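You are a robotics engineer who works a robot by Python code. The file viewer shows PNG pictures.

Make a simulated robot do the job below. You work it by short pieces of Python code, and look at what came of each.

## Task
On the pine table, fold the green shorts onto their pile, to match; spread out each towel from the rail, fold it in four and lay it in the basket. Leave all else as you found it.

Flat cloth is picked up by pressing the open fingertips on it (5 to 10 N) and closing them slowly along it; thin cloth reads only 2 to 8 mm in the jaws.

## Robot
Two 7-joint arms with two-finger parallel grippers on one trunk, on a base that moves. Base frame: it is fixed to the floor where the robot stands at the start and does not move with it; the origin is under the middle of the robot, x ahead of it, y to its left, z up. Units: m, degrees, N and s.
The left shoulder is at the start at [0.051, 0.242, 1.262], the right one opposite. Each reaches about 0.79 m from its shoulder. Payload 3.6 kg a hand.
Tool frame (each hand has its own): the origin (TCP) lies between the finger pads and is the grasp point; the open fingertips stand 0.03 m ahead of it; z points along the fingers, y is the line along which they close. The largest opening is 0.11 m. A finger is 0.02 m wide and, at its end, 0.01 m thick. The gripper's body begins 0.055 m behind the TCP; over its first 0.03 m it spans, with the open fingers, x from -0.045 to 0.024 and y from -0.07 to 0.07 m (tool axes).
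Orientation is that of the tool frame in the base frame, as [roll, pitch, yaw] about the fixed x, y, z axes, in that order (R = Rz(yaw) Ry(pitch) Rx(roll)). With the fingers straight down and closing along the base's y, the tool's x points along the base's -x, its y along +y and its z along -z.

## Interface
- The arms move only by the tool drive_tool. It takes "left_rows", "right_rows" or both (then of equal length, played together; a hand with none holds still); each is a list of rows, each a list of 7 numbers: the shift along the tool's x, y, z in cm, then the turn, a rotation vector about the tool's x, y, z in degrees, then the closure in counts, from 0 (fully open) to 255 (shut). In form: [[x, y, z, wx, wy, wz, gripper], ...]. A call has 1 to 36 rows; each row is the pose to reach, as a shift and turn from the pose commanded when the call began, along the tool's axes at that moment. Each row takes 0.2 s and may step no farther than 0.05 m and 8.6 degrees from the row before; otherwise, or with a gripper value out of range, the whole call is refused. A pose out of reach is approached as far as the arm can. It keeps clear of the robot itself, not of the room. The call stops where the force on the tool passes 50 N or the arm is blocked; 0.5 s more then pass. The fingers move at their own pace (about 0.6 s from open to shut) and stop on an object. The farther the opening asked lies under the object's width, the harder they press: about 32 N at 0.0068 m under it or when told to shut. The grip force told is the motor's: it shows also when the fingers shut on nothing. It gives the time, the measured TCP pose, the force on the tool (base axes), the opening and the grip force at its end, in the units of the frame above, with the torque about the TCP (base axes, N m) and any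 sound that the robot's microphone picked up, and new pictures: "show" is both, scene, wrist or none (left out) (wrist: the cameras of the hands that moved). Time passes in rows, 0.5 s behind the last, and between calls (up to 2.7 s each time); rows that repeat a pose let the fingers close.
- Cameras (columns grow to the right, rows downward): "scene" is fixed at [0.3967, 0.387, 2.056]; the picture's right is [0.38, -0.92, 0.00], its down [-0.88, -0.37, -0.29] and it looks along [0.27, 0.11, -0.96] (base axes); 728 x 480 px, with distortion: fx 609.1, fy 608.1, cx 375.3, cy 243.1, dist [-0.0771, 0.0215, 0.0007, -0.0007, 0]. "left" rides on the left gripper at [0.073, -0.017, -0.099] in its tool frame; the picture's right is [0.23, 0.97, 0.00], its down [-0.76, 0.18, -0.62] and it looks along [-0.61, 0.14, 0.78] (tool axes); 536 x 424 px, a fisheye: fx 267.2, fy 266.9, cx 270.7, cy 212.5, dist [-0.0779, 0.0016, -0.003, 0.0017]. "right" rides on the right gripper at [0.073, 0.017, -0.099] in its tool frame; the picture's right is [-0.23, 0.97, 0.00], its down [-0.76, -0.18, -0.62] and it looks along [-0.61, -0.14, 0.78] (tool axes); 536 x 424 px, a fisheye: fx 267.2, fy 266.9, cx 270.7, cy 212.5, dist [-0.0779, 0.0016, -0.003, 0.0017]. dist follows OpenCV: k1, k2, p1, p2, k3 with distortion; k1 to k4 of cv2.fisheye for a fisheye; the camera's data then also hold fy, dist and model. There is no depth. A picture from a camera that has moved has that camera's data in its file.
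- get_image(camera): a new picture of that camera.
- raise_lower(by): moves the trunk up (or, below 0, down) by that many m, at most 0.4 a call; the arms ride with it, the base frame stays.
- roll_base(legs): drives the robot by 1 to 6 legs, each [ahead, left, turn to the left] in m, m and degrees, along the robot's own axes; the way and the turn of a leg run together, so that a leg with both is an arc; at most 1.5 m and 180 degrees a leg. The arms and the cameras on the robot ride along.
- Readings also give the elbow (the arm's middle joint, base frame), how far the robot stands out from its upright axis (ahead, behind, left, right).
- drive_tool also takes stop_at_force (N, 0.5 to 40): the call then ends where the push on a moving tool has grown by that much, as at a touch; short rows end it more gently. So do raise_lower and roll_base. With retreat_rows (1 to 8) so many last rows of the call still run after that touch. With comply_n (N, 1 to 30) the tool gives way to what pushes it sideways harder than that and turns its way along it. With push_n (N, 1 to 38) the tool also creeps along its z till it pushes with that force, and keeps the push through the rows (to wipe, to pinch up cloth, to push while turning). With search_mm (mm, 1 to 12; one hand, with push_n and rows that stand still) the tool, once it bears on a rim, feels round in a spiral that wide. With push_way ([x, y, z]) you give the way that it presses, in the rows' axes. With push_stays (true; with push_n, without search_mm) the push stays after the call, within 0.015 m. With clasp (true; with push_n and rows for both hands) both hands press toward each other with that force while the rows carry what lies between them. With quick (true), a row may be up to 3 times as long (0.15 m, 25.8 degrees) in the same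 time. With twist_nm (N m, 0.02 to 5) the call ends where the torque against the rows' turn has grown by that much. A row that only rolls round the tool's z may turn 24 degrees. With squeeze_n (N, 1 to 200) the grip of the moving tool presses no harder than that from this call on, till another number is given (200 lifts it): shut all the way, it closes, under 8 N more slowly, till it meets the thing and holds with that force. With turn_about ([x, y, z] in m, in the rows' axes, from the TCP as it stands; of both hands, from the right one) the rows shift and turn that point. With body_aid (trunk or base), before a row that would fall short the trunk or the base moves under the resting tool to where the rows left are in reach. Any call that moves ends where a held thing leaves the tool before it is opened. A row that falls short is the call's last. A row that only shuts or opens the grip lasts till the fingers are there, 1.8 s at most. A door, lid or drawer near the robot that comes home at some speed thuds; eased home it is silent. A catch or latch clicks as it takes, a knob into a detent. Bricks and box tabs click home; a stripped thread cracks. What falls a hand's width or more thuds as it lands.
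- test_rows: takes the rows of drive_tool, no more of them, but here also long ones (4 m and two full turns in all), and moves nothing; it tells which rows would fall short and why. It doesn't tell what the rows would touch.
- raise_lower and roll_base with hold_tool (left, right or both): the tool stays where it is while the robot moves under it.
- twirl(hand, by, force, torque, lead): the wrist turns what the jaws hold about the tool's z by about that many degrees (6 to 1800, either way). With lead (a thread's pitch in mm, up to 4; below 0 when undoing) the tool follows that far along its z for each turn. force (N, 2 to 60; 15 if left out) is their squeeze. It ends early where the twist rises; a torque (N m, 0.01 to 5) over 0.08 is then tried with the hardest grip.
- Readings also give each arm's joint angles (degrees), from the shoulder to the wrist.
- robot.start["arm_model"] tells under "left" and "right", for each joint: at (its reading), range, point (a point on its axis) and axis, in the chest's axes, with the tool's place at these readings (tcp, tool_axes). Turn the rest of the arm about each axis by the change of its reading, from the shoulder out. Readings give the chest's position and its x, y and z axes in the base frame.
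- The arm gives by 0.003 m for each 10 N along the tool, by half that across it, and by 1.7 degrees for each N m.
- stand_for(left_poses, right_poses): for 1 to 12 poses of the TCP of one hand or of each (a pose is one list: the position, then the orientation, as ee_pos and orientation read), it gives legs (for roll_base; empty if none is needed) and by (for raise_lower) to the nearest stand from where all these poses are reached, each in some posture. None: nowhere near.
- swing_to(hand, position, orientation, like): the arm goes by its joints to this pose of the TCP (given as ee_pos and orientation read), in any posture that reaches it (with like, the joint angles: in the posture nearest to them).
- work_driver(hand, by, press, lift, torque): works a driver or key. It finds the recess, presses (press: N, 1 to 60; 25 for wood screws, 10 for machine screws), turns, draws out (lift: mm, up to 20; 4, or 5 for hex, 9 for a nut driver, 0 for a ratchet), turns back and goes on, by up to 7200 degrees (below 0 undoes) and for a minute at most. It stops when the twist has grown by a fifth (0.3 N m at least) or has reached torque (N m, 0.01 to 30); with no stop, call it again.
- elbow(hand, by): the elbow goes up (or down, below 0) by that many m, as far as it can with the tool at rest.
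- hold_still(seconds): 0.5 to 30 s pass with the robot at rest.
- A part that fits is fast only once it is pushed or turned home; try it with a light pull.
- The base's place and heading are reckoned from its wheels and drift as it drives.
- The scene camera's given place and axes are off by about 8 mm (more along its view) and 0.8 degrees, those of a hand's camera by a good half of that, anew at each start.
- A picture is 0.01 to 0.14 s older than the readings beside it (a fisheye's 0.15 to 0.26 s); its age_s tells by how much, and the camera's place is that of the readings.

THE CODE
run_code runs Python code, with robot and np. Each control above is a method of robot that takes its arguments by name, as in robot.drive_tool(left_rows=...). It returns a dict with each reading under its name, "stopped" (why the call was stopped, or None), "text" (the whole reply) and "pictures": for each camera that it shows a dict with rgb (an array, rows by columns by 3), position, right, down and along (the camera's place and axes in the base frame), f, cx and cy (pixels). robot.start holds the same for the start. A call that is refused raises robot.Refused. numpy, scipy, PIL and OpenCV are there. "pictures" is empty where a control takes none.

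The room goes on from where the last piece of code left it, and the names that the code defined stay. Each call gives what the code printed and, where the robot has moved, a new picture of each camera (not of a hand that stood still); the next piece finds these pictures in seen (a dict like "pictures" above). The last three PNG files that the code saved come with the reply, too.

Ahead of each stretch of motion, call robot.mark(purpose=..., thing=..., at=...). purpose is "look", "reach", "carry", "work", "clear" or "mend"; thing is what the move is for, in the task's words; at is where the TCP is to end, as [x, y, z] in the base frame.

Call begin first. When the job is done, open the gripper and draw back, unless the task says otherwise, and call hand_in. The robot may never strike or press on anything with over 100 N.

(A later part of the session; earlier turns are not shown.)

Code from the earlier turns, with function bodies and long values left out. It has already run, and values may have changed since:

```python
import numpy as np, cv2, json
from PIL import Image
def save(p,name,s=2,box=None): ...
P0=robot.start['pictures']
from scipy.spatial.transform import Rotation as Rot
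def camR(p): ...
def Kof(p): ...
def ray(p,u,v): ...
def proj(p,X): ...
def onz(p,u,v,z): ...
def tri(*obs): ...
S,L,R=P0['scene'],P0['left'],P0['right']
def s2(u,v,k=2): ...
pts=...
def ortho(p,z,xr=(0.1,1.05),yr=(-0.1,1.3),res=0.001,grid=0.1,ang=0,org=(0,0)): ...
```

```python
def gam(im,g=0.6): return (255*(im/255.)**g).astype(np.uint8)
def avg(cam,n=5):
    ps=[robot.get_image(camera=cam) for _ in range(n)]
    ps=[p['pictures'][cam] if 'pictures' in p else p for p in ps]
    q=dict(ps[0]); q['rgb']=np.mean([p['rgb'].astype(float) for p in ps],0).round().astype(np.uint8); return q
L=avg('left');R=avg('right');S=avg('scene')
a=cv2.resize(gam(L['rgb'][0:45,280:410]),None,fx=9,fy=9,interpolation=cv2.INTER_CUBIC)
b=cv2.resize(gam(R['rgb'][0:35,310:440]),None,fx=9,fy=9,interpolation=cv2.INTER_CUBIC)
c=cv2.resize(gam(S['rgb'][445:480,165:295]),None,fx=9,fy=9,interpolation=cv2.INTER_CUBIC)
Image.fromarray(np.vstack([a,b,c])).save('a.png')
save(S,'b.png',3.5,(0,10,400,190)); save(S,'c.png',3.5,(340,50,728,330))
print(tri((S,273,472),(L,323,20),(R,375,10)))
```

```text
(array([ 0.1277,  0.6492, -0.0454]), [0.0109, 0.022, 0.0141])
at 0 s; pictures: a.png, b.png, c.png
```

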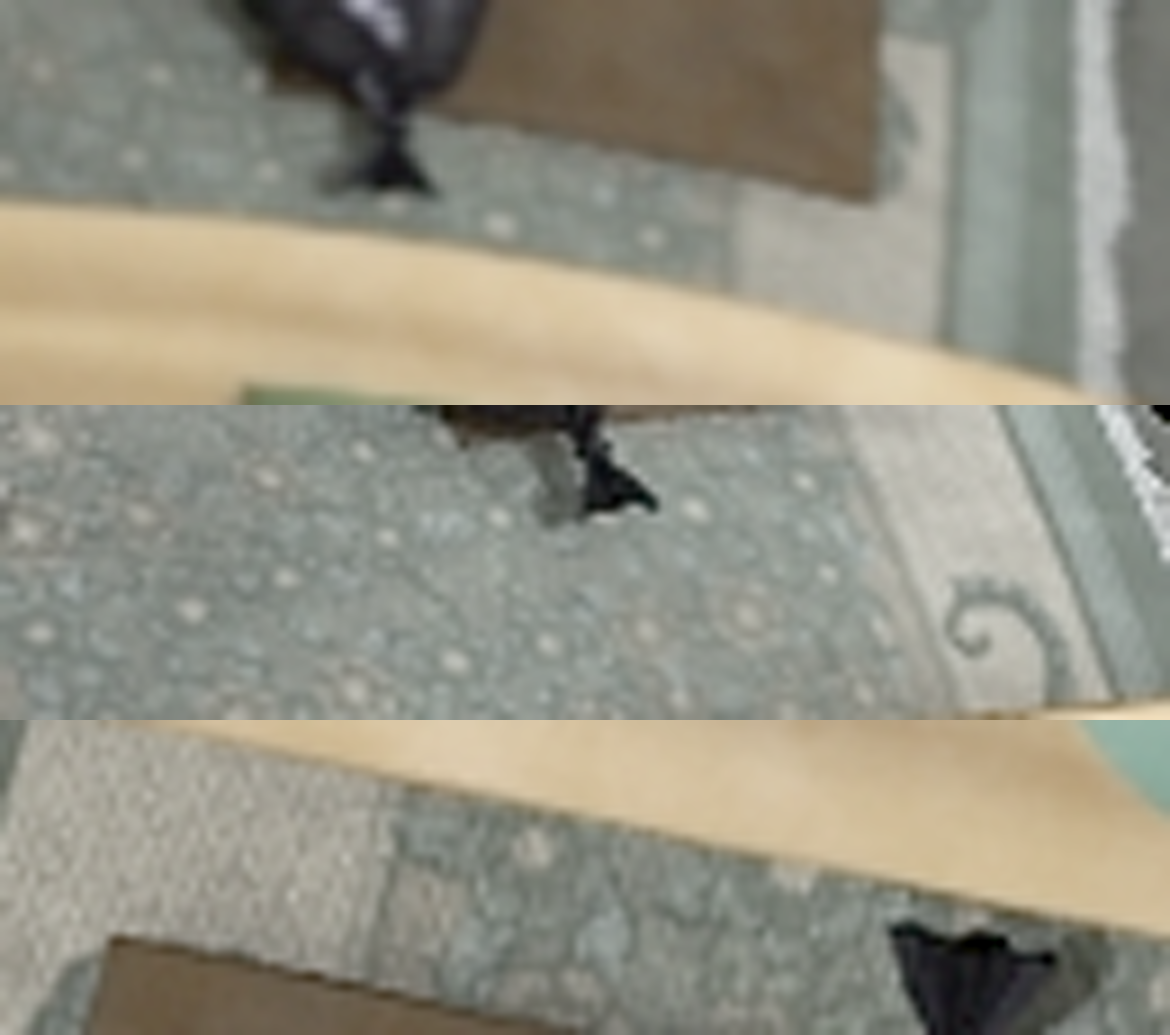

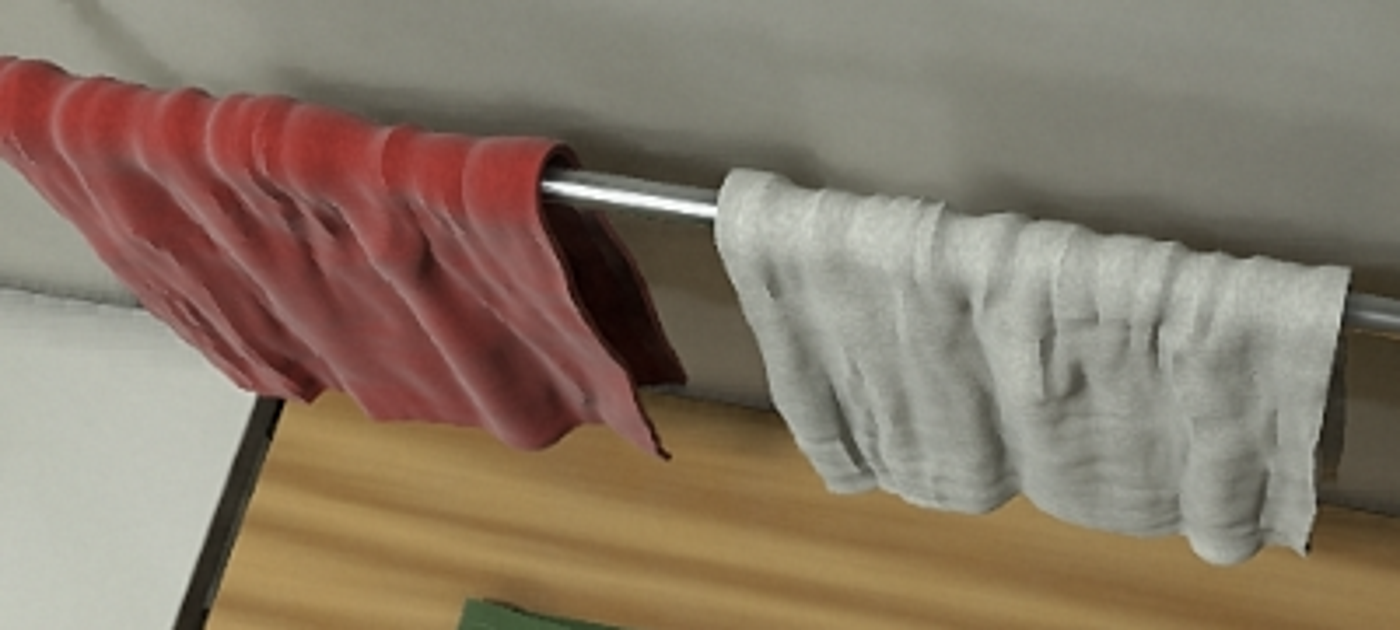

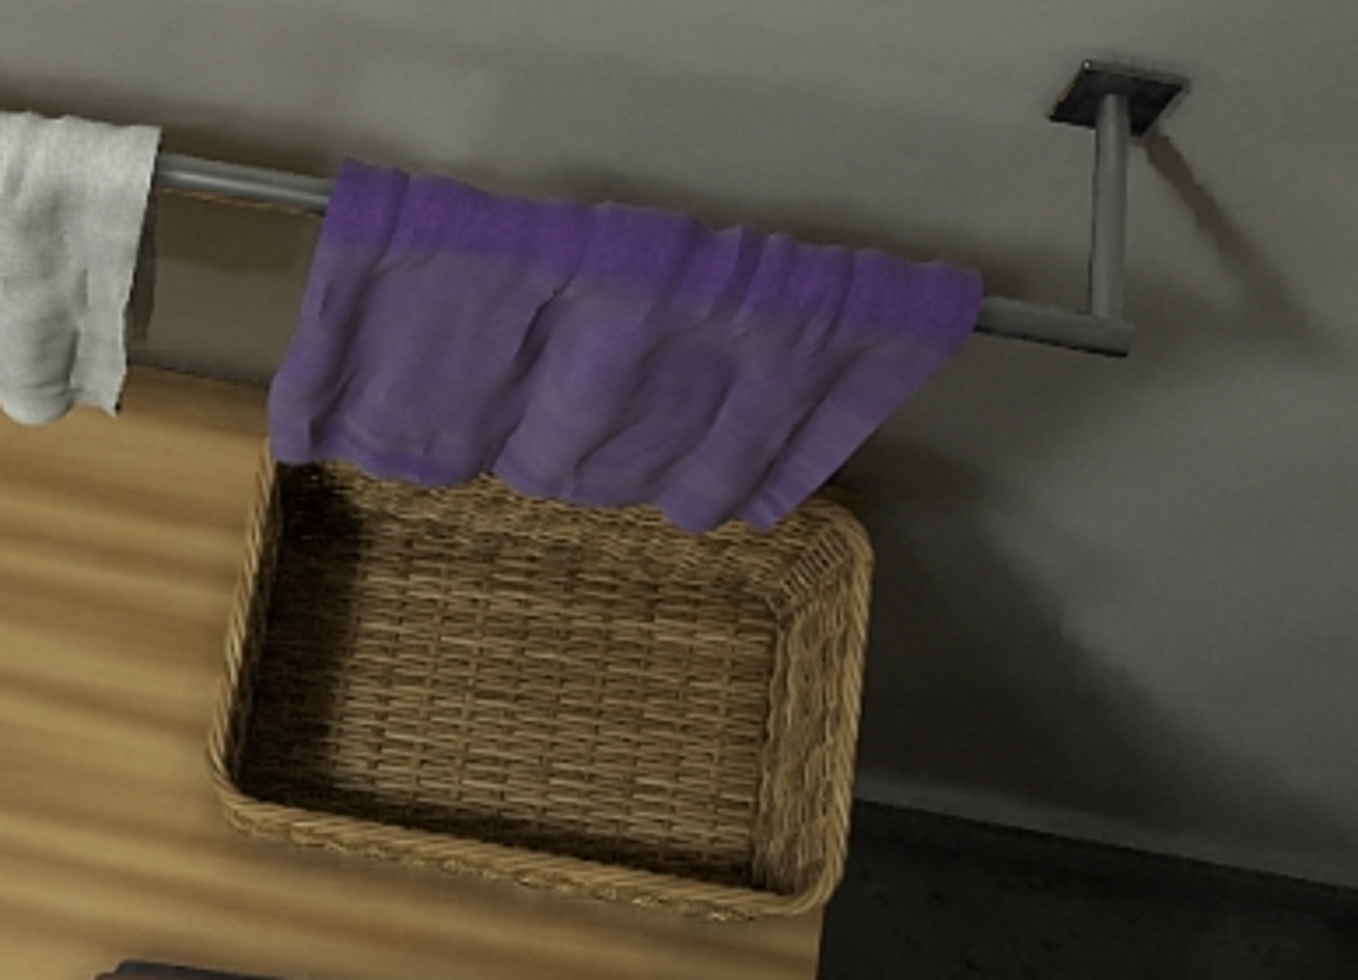

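```python
TA=11.3; TO=np.array([0.357,0.0])
def Rz(a): return Rot.from_euler('z',a,degrees=True).as_matrix()
def Ry(a): return Rot.from_euler('y',a,degrees=True).as_matrix()
def Rx(a): return Rot.from_euler('x',a,degrees=True).as_matrix()
def T2B(p): return Rz(TA)@np.array(p,float)+np.r_[TO,0]
def B2T(p): return Rz(-TA)@(np.array(p,float)-np.r_[TO,0])
def eul(Rm): return Rot.from_matrix(Rm).as_euler('xyz',degrees=True)
def mat(e): return Rot.from_euler('xyz',e,degrees=True).as_matrix()
DOWN=np.diag([-1.,1,-1])
def ori(yaw=0,tilt=0,tdir=0):
    # table frame: yaw about vertical; fingers lean by tilt toward direction tdir
    return Rz(tdir)@Ry(-tilt)@Rz(-tdir)@Rz(yaw)@DOWN
def pose(p,Rt): return list(map(float,T2B(p)))+list(map(float,eul(Rz(TA)@Rt)))
ZT=0.77
def sf(l,r):
    kw={}
    if l: kw['left_poses']=[pose(*x) for x in l]
    if r: kw['right_poses']=[pose(*x) for x in r]
    o=robot.stand_for(**kw); return o
o=sf([((0.5,0.65,0.8),ori(0,20)),((0.5,1.0,0.8),ori(0,20))],[((0.08,0.54,0.8),ori()),((0.08,1.12,0.8),ori())]); print(o)
o=sf([((0.08,0.54,0.8),ori()),((0.08,1.12,0.8),ori())],[((0.5,0.65,0.8),ori(0,20)),((0.5,1.0,0.8),ori(0,20))]); print(o)
o=sf([((0.52,1.0,0.8),ori(0,0))],[((0.52,0.8,0.8),ori(0,0))]); print(o)
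o=sf([((0.59,0.72,1.0),ori(0,100))],[((0.59,0.46,1.0),ori(0,100))]); print(o)
print(B2T([0,0,0]))
```

```text
{'stopped': None, 'text': 'legs: None\nby: None', 'legs': None, 'by': None, 'pictures': {}}
{'stopped': None, 'text': 'legs: None\nby: None', 'legs': None, 'by': None, 'pictures': {}}
{'stopped': None, 'text': 'legs: None\nby: None', 'legs': None, 'by': None, 'pictures': {}}
{'stopped': None, 'text': 'legs: [[0.15, 0.525, 0.0], [0.0, 0.0, 15.0]]\nby: -0.1', 'legs': [[0.15, 0.525, 0.0], [0.0, 0.0, 15.0]], 'by': -0.1, 'pictures': {}}
[-0.35007943  0.06995277  0.        ]
at 0 s; pictures: scene
```

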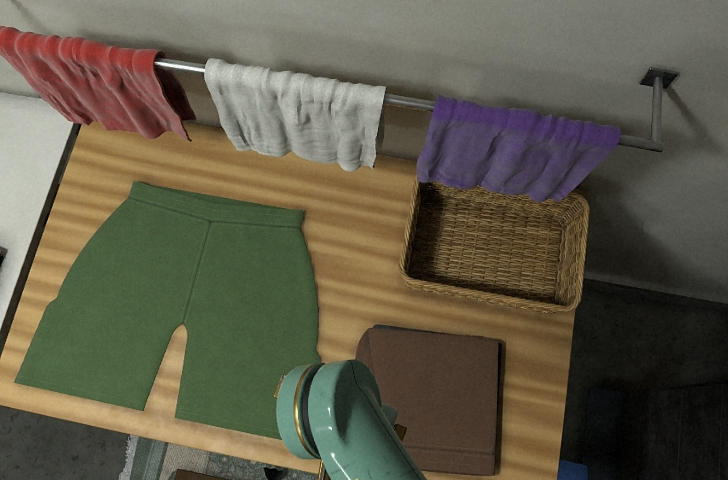

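```python
from scipy.spatial.transform import Slerp
from scipy.interpolate import PchipInterpolator, CubicSpline
st=dict(robot.start)
def upd(o,show=True):
    global st
    st.update({k:v for k,v in o.items()})
    if show:
        print('t',o.get('t'),'stopped:',o.get('stopped'))
        for h in('left','right'):
            p,Rm=cur(h)
            print(' ',h,'T',p.round(4),'z',Rm[:,2].round(2),'y',Rm[:,1].round(2),'F',st[h+'_ft_force'],'w',st[h+'_gripper_width'],'gf',st[h+'_gripper_force'],'q',st[h+'_joint angles'],'elb',B2T(st[h+'_elbow']).round(2))
        known=set(robot.start.keys())
        ex={k:v for k,v in o.items() if k not in known}
        if ex: print('  extra',ex)
    return o
def cur(h): return B2T(st[h+'_ee_pos']), Rz(-TA)@mat(st[h+'_orientation'])
GR={'left':0,'right':0}
def cnt(w): return float(np.clip(255*(1-w/0.11),0,255))
def torows(h,path,base=None):
    p0,R0=base if base else cur(h); rows=[]
    for p,Rm,g in path:
        rows.append(list(map(float,np.r_[100*R0.T@(np.array(p)-p0),Rot.from_matrix(R0.T@Rm).as_rotvec(degrees=True),round(g)])))
    return rows
def ease(s,a=0.25):
    # trapezoid speed profile
    s=np.asarray(s,float); v=1/(1-a)
    return np.where(s<a,v*s*s/(2*a),np.where(s>1-a,1-v*(1-s)**2/(2*a),v*(s-a/2)))
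def curve(h,wps,knots,start=None):
    p0,R0,g0=start if start else (*cur(h),GR[h])
    ps=[p0];Rs=[R0];gs=[g0]
    for w in wps:
        ps.append(np.array(w[0],float) if w[0] is not None else ps[-1]); Rs.append(w[1] if len(w)>1 and w[1] is not None else Rs[-1]); gs.append(w[2] if len(w)>2 and w[2] is not None else gs[-1])
    f=PchipInterpolator(knots,np.array(ps)); sl=Slerp(knots,Rot.from_matrix(np.array(Rs)))
    return lambda s:(f(s),sl(s).as_matrix(),float(np.interp(s,knots,gs)))
def seglen(h,wps,v,w,start=None):
    p,Rm=start[:2] if start else cur(h); out=[]
    for x in wps:
        q=np.array(x[0],float) if x[0] is not None else p; Q=x[1] if len(x)>1 and x[1] is not None else Rm
        out.append(max(np.linalg.norm(q-p)/v,np.degrees(Rot.from_matrix(Rm.T@Q).magnitude())/w,0.5)); p,Rm=q,Q
    return np.array(out)
def plan(left=None,right=None,v=0.04,w=7.0,a=0.15,starts={}):
    W={h:x for h,x in(('left',left),('right',right)) if x}
    Ls=np.max([seglen(h,x,v,w,starts.get(h)) for h,x in W.items()],0)
    kn=np.r_[0,np.cumsum(Ls)]; n=max(1,int(np.ceil(kn[-1]/(1-a)))); kn/=kn[-1]
    C={h:curve(h,x,kn,starts.get(h)) for h,x in W.items()}
    while True:
        ss=np.clip(ease(np.arange(0,n+1)/n,a),0,1); P={h:[c(s) for s in ss] for h,c in C.items()}
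        ok=all(np.linalg.norm(b[0]-a_[0])<0.048 and np.degrees(Rot.from_matrix(a_[1].T@b[1]).magnitude())<8.3 for x in P.values() for a_,b in zip(x,x[1:]))
        if ok: return {h:x[1:] for h,x in P.items()}
        n+=1
def test(P):
    n=len(next(iter(P.values()))); idx=np.unique(np.linspace(0,n-1,min(n,36)).round().astype(int))
    o=robot.test_rows(**{h+'_rows':torows(h,[x[i] for i in idx]) for h,x in P.items()}); print(n,'rows;',o['text']); return o
def run(P,show=True,**kw):
    n=len(next(iter(P.values()))); k=int(np.ceil(n/36)); m=int(np.ceil(n/k))
    for i in range(0,n,m):
        o=robot.drive_tool(**{h+'_rows':torows(h,x[i:i+m]) for h,x in P.items()},**kw)
        for h,x in P.items(): GR[h]=x[min(i+m,n)-1][2]
        upd(o,show and (i+m>=n or o['stopped']))
        if o['stopped']: break
    return o
def mark(purpose,thing,p): robot.mark(purpose=purpose,thing=thing,at=[float(x) for x in T2B(p).round(3)])
p,Rm=cur('left')
tgt=p+np.array([0.03,0.02,0.0])
P=plan(left=[(tgt,ori(0,32,180))]); test(P)
mark('look','floor in front of the pine table',tgt); run(P)
```

```text
6 rows; every row is in reach
t 2.0 stopped: None
  left T [0.1521 0.4339 1.341 ] z [-0.51  0.   -0.86] y [ 0.01  1.   -0.  ] F [0.0, 0.1, 0.2] w 0.1099 gf 0.1 q [144.1, 13.8, 144.9, 49.3, -107.7, -161.3, 43.8] elb [-0.02  0.34  1.47]
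  right T [-0.0077  0.0097  1.321 ] z [-0.01 -0.01 -1.  ] y [ 0.2   0.98 -0.01] F [0.0, 0.1, -0.1] w 0.1099 gf 0.1 q [137.5, 7.3, -91.6, 90.1, -86.9, 116.4, -135.1] elb [-0.12 -0.23  1.47]
  extra {"left joints allow a turn about the tool's z of": [220.0, -130.0]}
at 2 s; pictures: scene, left
```

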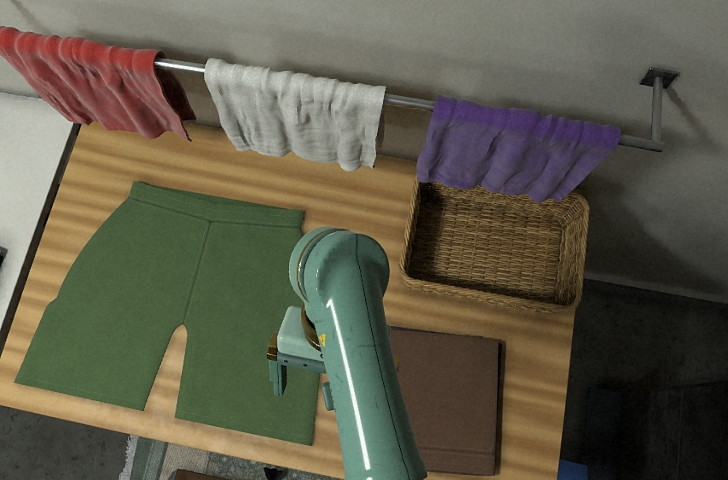

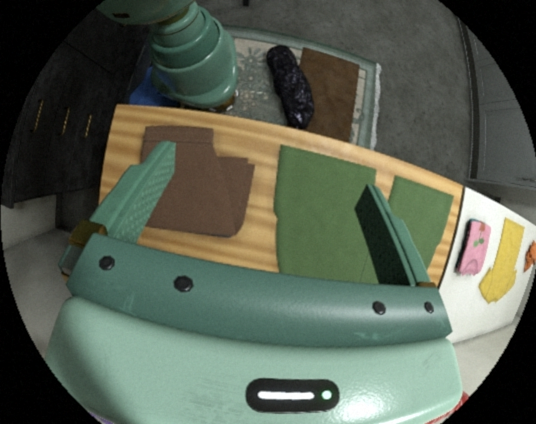

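```python
L1=avg('left'); S1=avg('scene')
save(gam(L1['rgb'],0.7),'a.png',4.5,(90,0,400,170))
def orthoT(p,z,xr=(-0.1,0.8),yr=(-0.05,1.3),res=0.001,grid=0.1): return ortho(p,z,xr,yr,res,grid,TA,TO)
Image.fromarray(gam(orthoT(L1,0.0,(-1.2,0.3),(-0.5,2.0),0.002,0.2),0.7)).save('b.png')
Image.fromarray(orthoT(S1,0.77)).save('c.png')
```

```text
at 2 s; pictures: a.png, b.png, c.png
```

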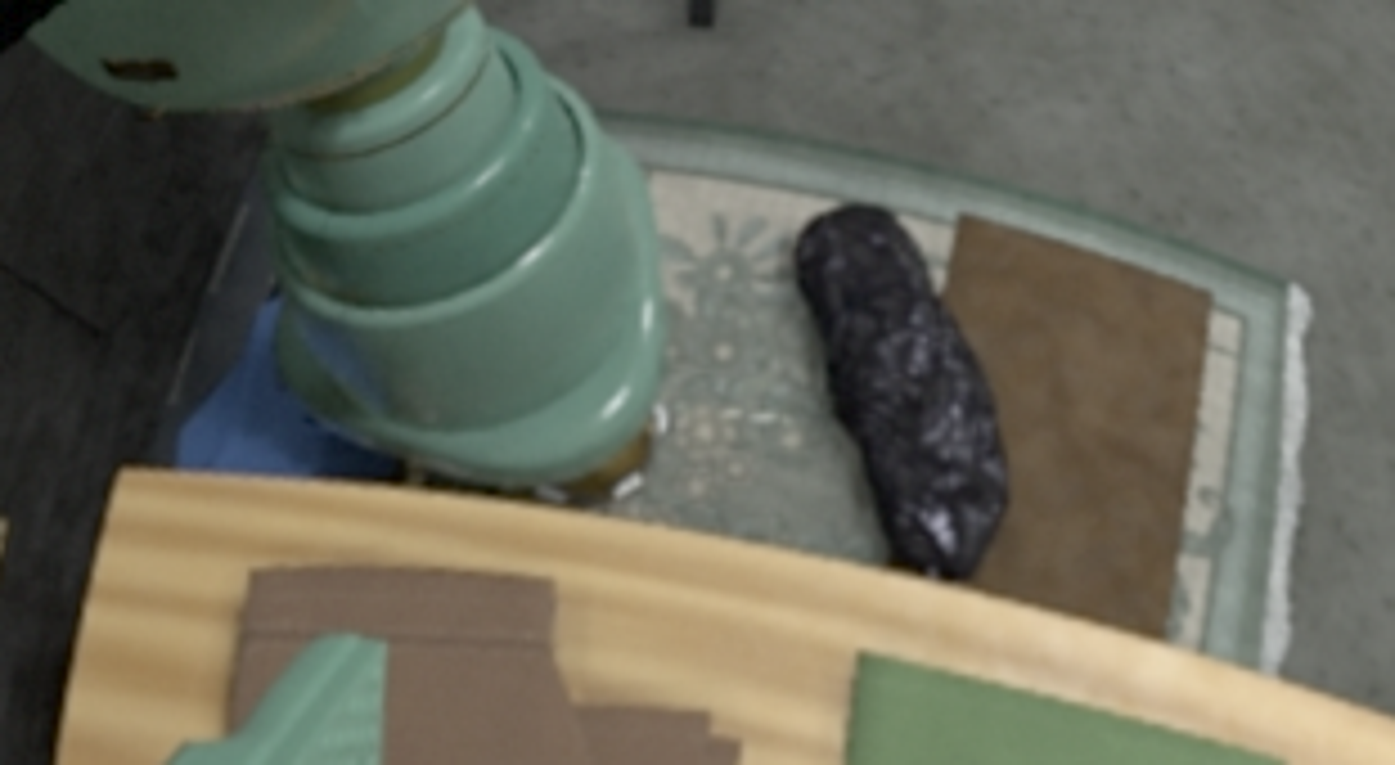

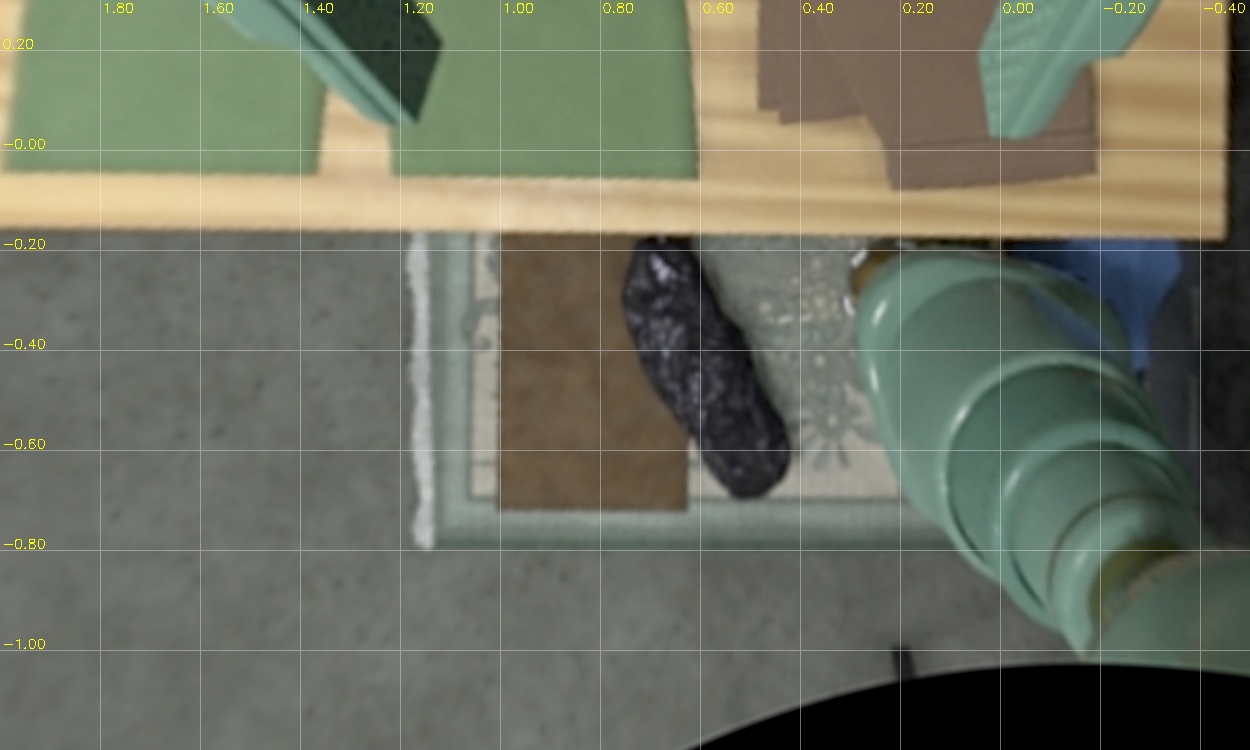

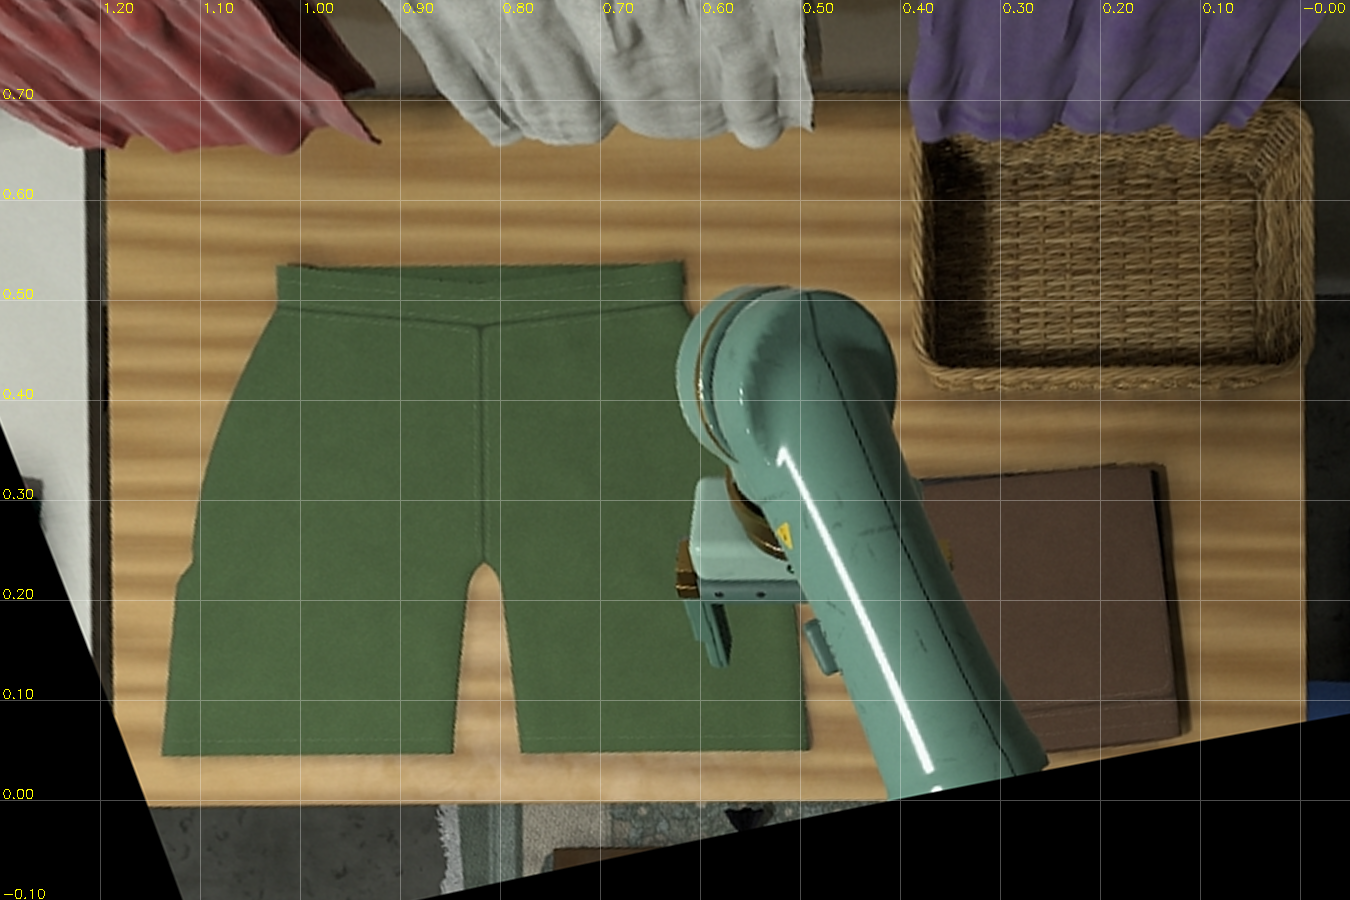

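```python
k=5; box=(80,0,260,120)
im=cv2.resize(gam(L1['rgb'],0.7)[box[1]:box[3],box[0]:box[2]],None,fx=7,fy=7,interpolation=cv2.INTER_CUBIC); im0=im.copy()
def drawp(im,p,X,box,k,col):
    uv=(proj(p,X)-np.array(box[:2])+.5)*k-.5; cv2.polylines(im,[uv.round().astype(np.int32)],False,col,1)
a=np.linspace(0,2*np.pi,60)
for z,r,col in((0.0,0.25,(255,0,0)),(0.2,0.22,(255,128,0)),(0.4,0.16,(255,255,0)),(0.6,0.12,(0,255,255)),(0.77,0.10,(255,0,255)),(1.0,0.13,(0,0,255))):
    drawp(im,L1,np.c_[r*np.cos(a),r*np.sin(a),z+0*a],box,7,col)
drawp(im,L1,np.c_[0*a,0*a,a/6],box,7,(255,255,255))
Image.fromarray(im).save('a.png'); Image.fromarray(im0).save('b.png')
print(L1['position'])
```

```text
[0.412  0.4361 1.4635]
at 2 s; pictures: a.png, b.png
```

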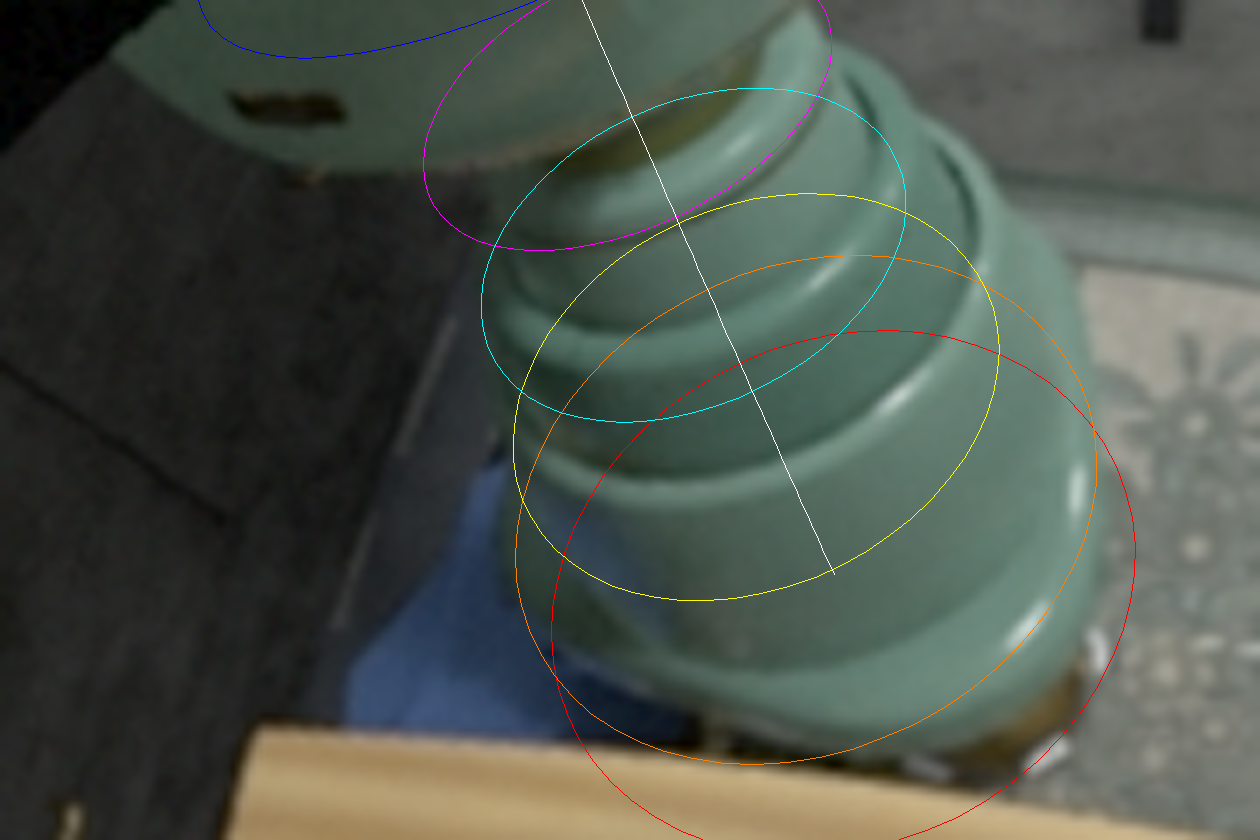

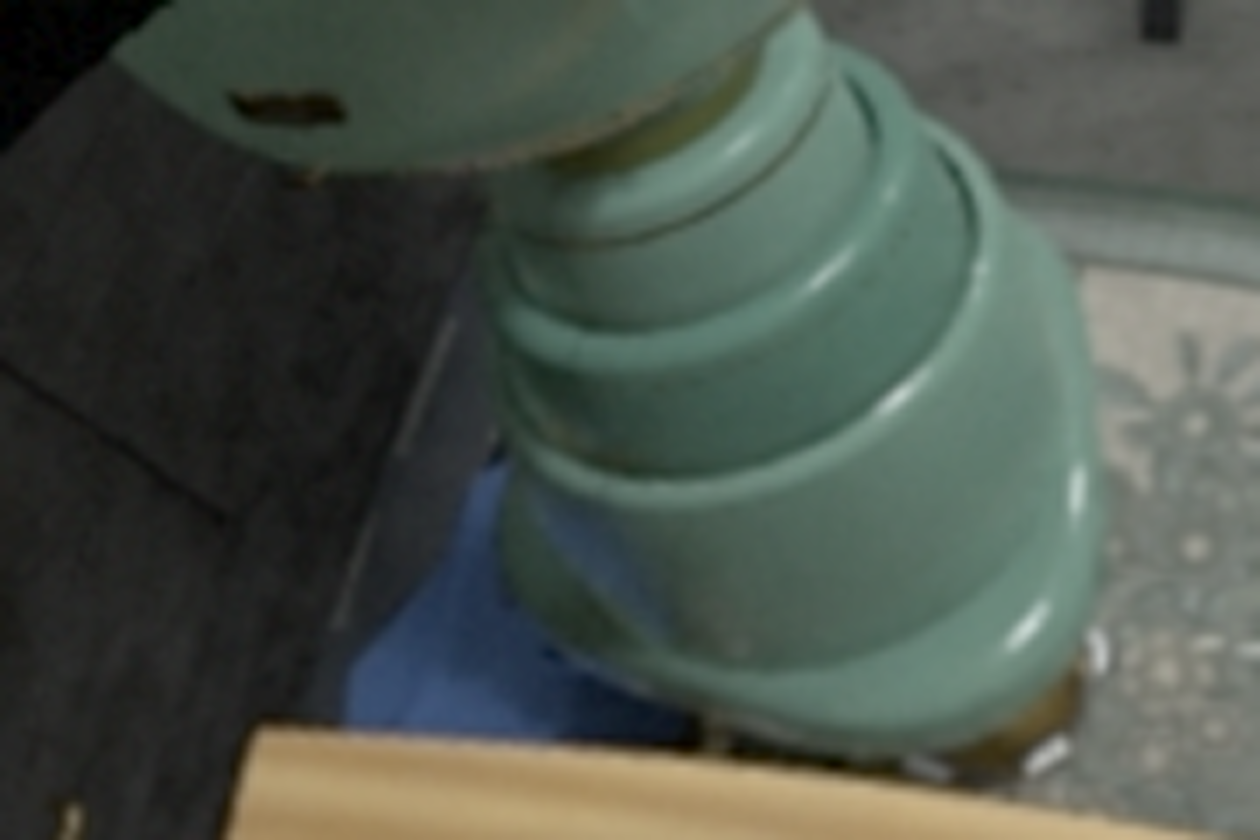

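```python
def baseT():
    x,y,h=st['robot x, y, heading']; p=B2T([x,y,0]); return p[0],p[1],h-TA
def leg_to(u,v,phi,frm=None):
    u0,v0,h0=frm or baseT(); d=Rz(-h0)@np.array([u-u0,v-v0,0]); return [float(d[0]),float(d[1]),float(phi-h0)]
u0,v0,h0=baseT()
mark('reach','green shorts',cur('left')[0]+[0,0.22,0])
t0=st['t']; o=upd(robot.roll_base(legs=[leg_to(u0,v0+0.22,h0)])); print(o['text']); print(baseT())
L2=avg('left',3)
save(gam(L2['rgb'],0.7),'a.png',4.5,(90,0,400,170))
Image.fromarray(np.vstack([gam(orthoT(x,0.0,(-0.9,0.0),(-0.3,1.4),0.0017,0.1),0.7) for x in(L1,L2)])).save('b.png')
```

```text
t 4.5 stopped: None
  left T [0.1526 0.6519 1.3407] z [-0.5   0.01 -0.86] y [ 0.01  1.   -0.  ] F [0.2, 0.3, 0.2] w 0.1099 gf 0.1 q [143.4, 11.9, 145.9, 48.8, -104.9, -163.0, 47.7] elb [-0.02  0.55  1.47]
  right T [-0.0084  0.2286  1.3216] z [-0.01 -0.01 -1.  ] y [ 0.2   0.98 -0.01] F [-0.1, 0.5, 0.3] w 0.1099 gf 0.0 q [136.6, 10.3, -92.4, 91.6, -87.3, 115.9, -136.5] elb [-0.12 -0.03  1.47]
t: 4.5
left_ee_pos: [0.3789, 0.6692, 1.3407]
left_orientation: [-179.9, -30.2, -169.5]
left_ft_force: [0.2, 0.3, 0.2]
left_wrist_torque: [-0.04, 0.02, 0.0]
left_gripper_width: 0.1099
left_gripper_force: 0.1
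left_joint angles: [143.4, 11.9, 145.9, 48.8, -104.9, -163.0, 47.7]
left_elbow: [0.2268, 0.534, 1.4722]
right_ee_pos: [0.304, 0.2225, 1.3216]
right_orientation: [-179.6, -0.4, 179.6]
right_ft_force: [-0.1, 0.5, 0.3]
right_wrist_torque: [-0.07, -0.01, 0.0]
right_gripper_width: 0.1099
right_gripper_force: 0.0
right_joint angles: [136.6, 10.3, -92.4, 91.6, -87.3, 115.9, -136.5]
right_elbow: [0.2412, -0.0571, 1.468]
trunk travel left (down, up): [-0.377, 0.386]
robot x, y, heading: [-0.0437, 0.21, -0.3]
stands out: [0.58, 0.3, 0.54, 0.32]
chest position: [-0.0116, 0.2136, 1.2682]
chest axes: [[0.9961, -0.0024, -0.0878], [0.0024, 1.0, -0.0006], [0.0878, 0.0004, 0.9961]]
(np.float64(-0.35178360338869913), np.float64(0.2844446982927656), -11.600000000000001)
at 4 s; pictures: scene, right, left, a.png, b.png
```

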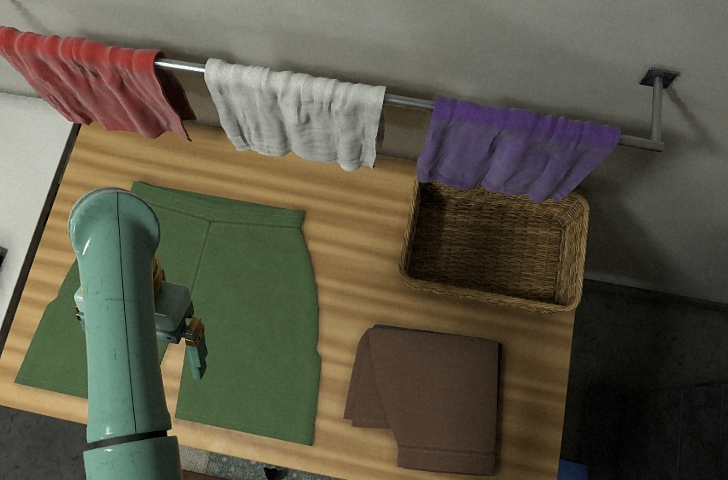

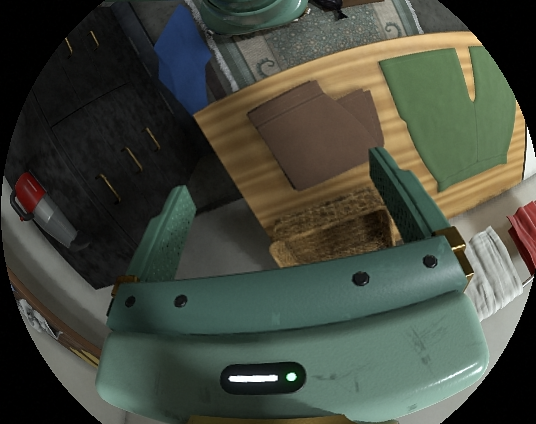

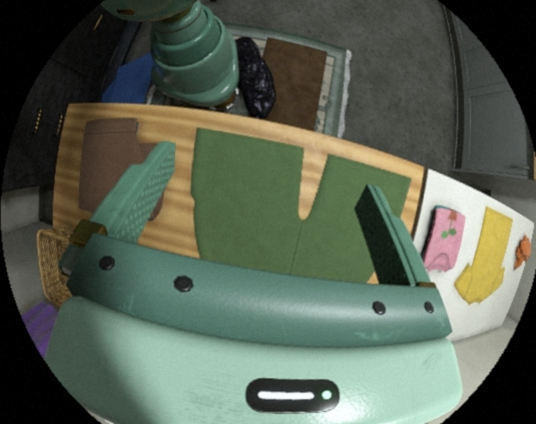

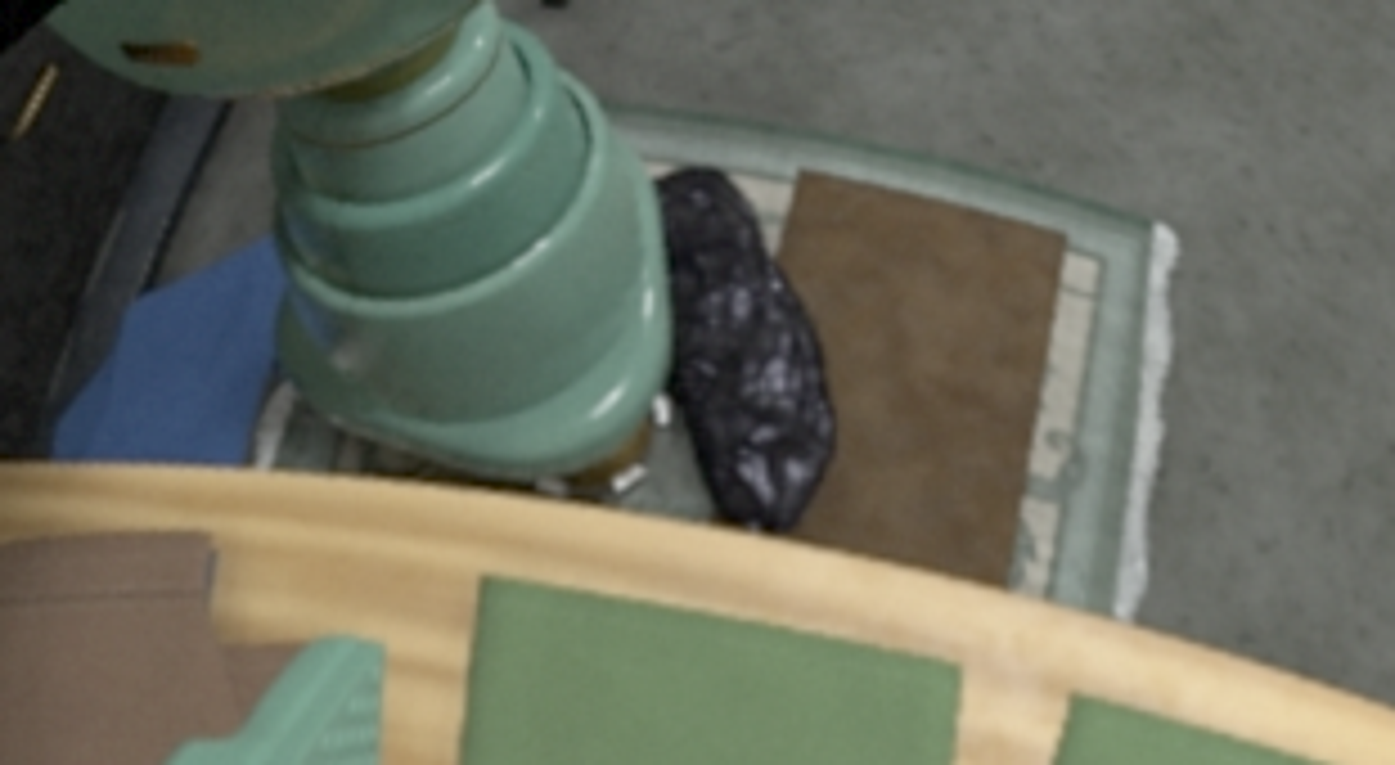

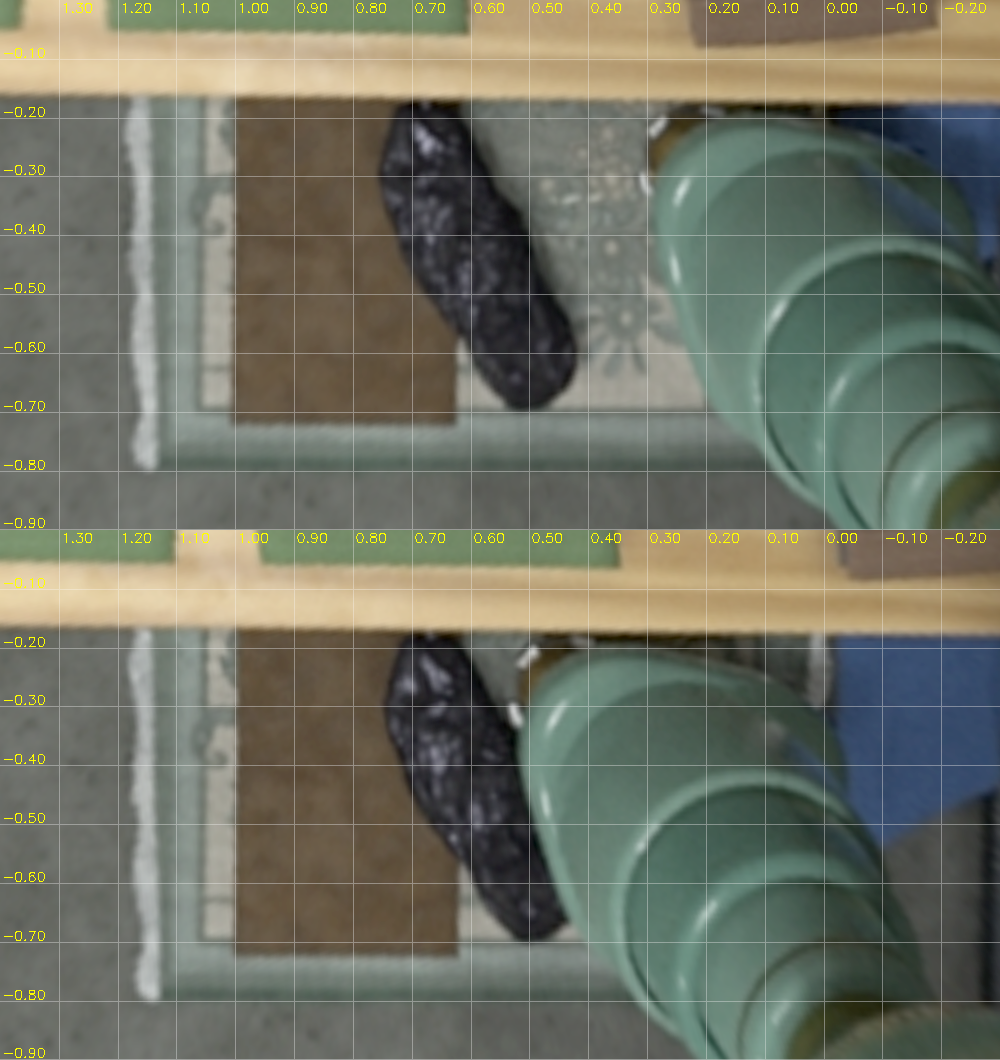

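```python
u0,v0,h0=baseT()
mark('reach','green shorts',cur('left')[0]+[0,0.055,0])
o=upd(robot.roll_base(legs=[leg_to(u0,v0+0.055,h0)])); print(baseT(),o['text'][:200])
L3=avg('left',3)
save(gam(L3['rgb'],0.7),'a.png',4.5,(90,0,400,170))
Image.fromarray(np.vstack([gam(orthoT(x,0.0,(-0.9,0.0),(-0.3,1.4),0.0017,0.1),0.7) for x in(L2,L3)])).save('b.png')
```

```text
t 6.2 stopped: None
  left T [0.152  0.7053 1.3409] z [-0.5   0.   -0.86] y [ 0.01  1.   -0.  ] F [0.0, 0.0, 0.3] w 0.1099 gf 0.0 q [143.4, 11.9, 145.9, 48.8, -104.9, -163.1, 47.7] elb [-0.02  0.6   1.47]
  right T [-0.0089  0.2822  1.3215] z [-0.01 -0.01 -1.  ] y [ 0.2   0.98 -0.01] F [0.1, 0.2, -0.1] w 0.1099 gf 0.3 q [136.6, 10.3, -92.4, 91.6, -87.3, 115.9, -136.5] elb [-0.13  0.02  1.47]
(np.float64(-0.3528913322569987), np.float64(0.3391216855612164), -11.600000000000001) t: 6.2
left_ee_pos: [0.3679, 0.7214, 1.3409]
left_orientation: [-179.9, -30.2, -169.4]
left_ft_force: [0.0, 0.0, 0.3]
left_wrist_torque: [-0.01, -0.01, -0.01]
left_gripper_width: 0.1099
left_gripper_f
at 6 s; pictures: scene, right, left, a.png, b.png
```

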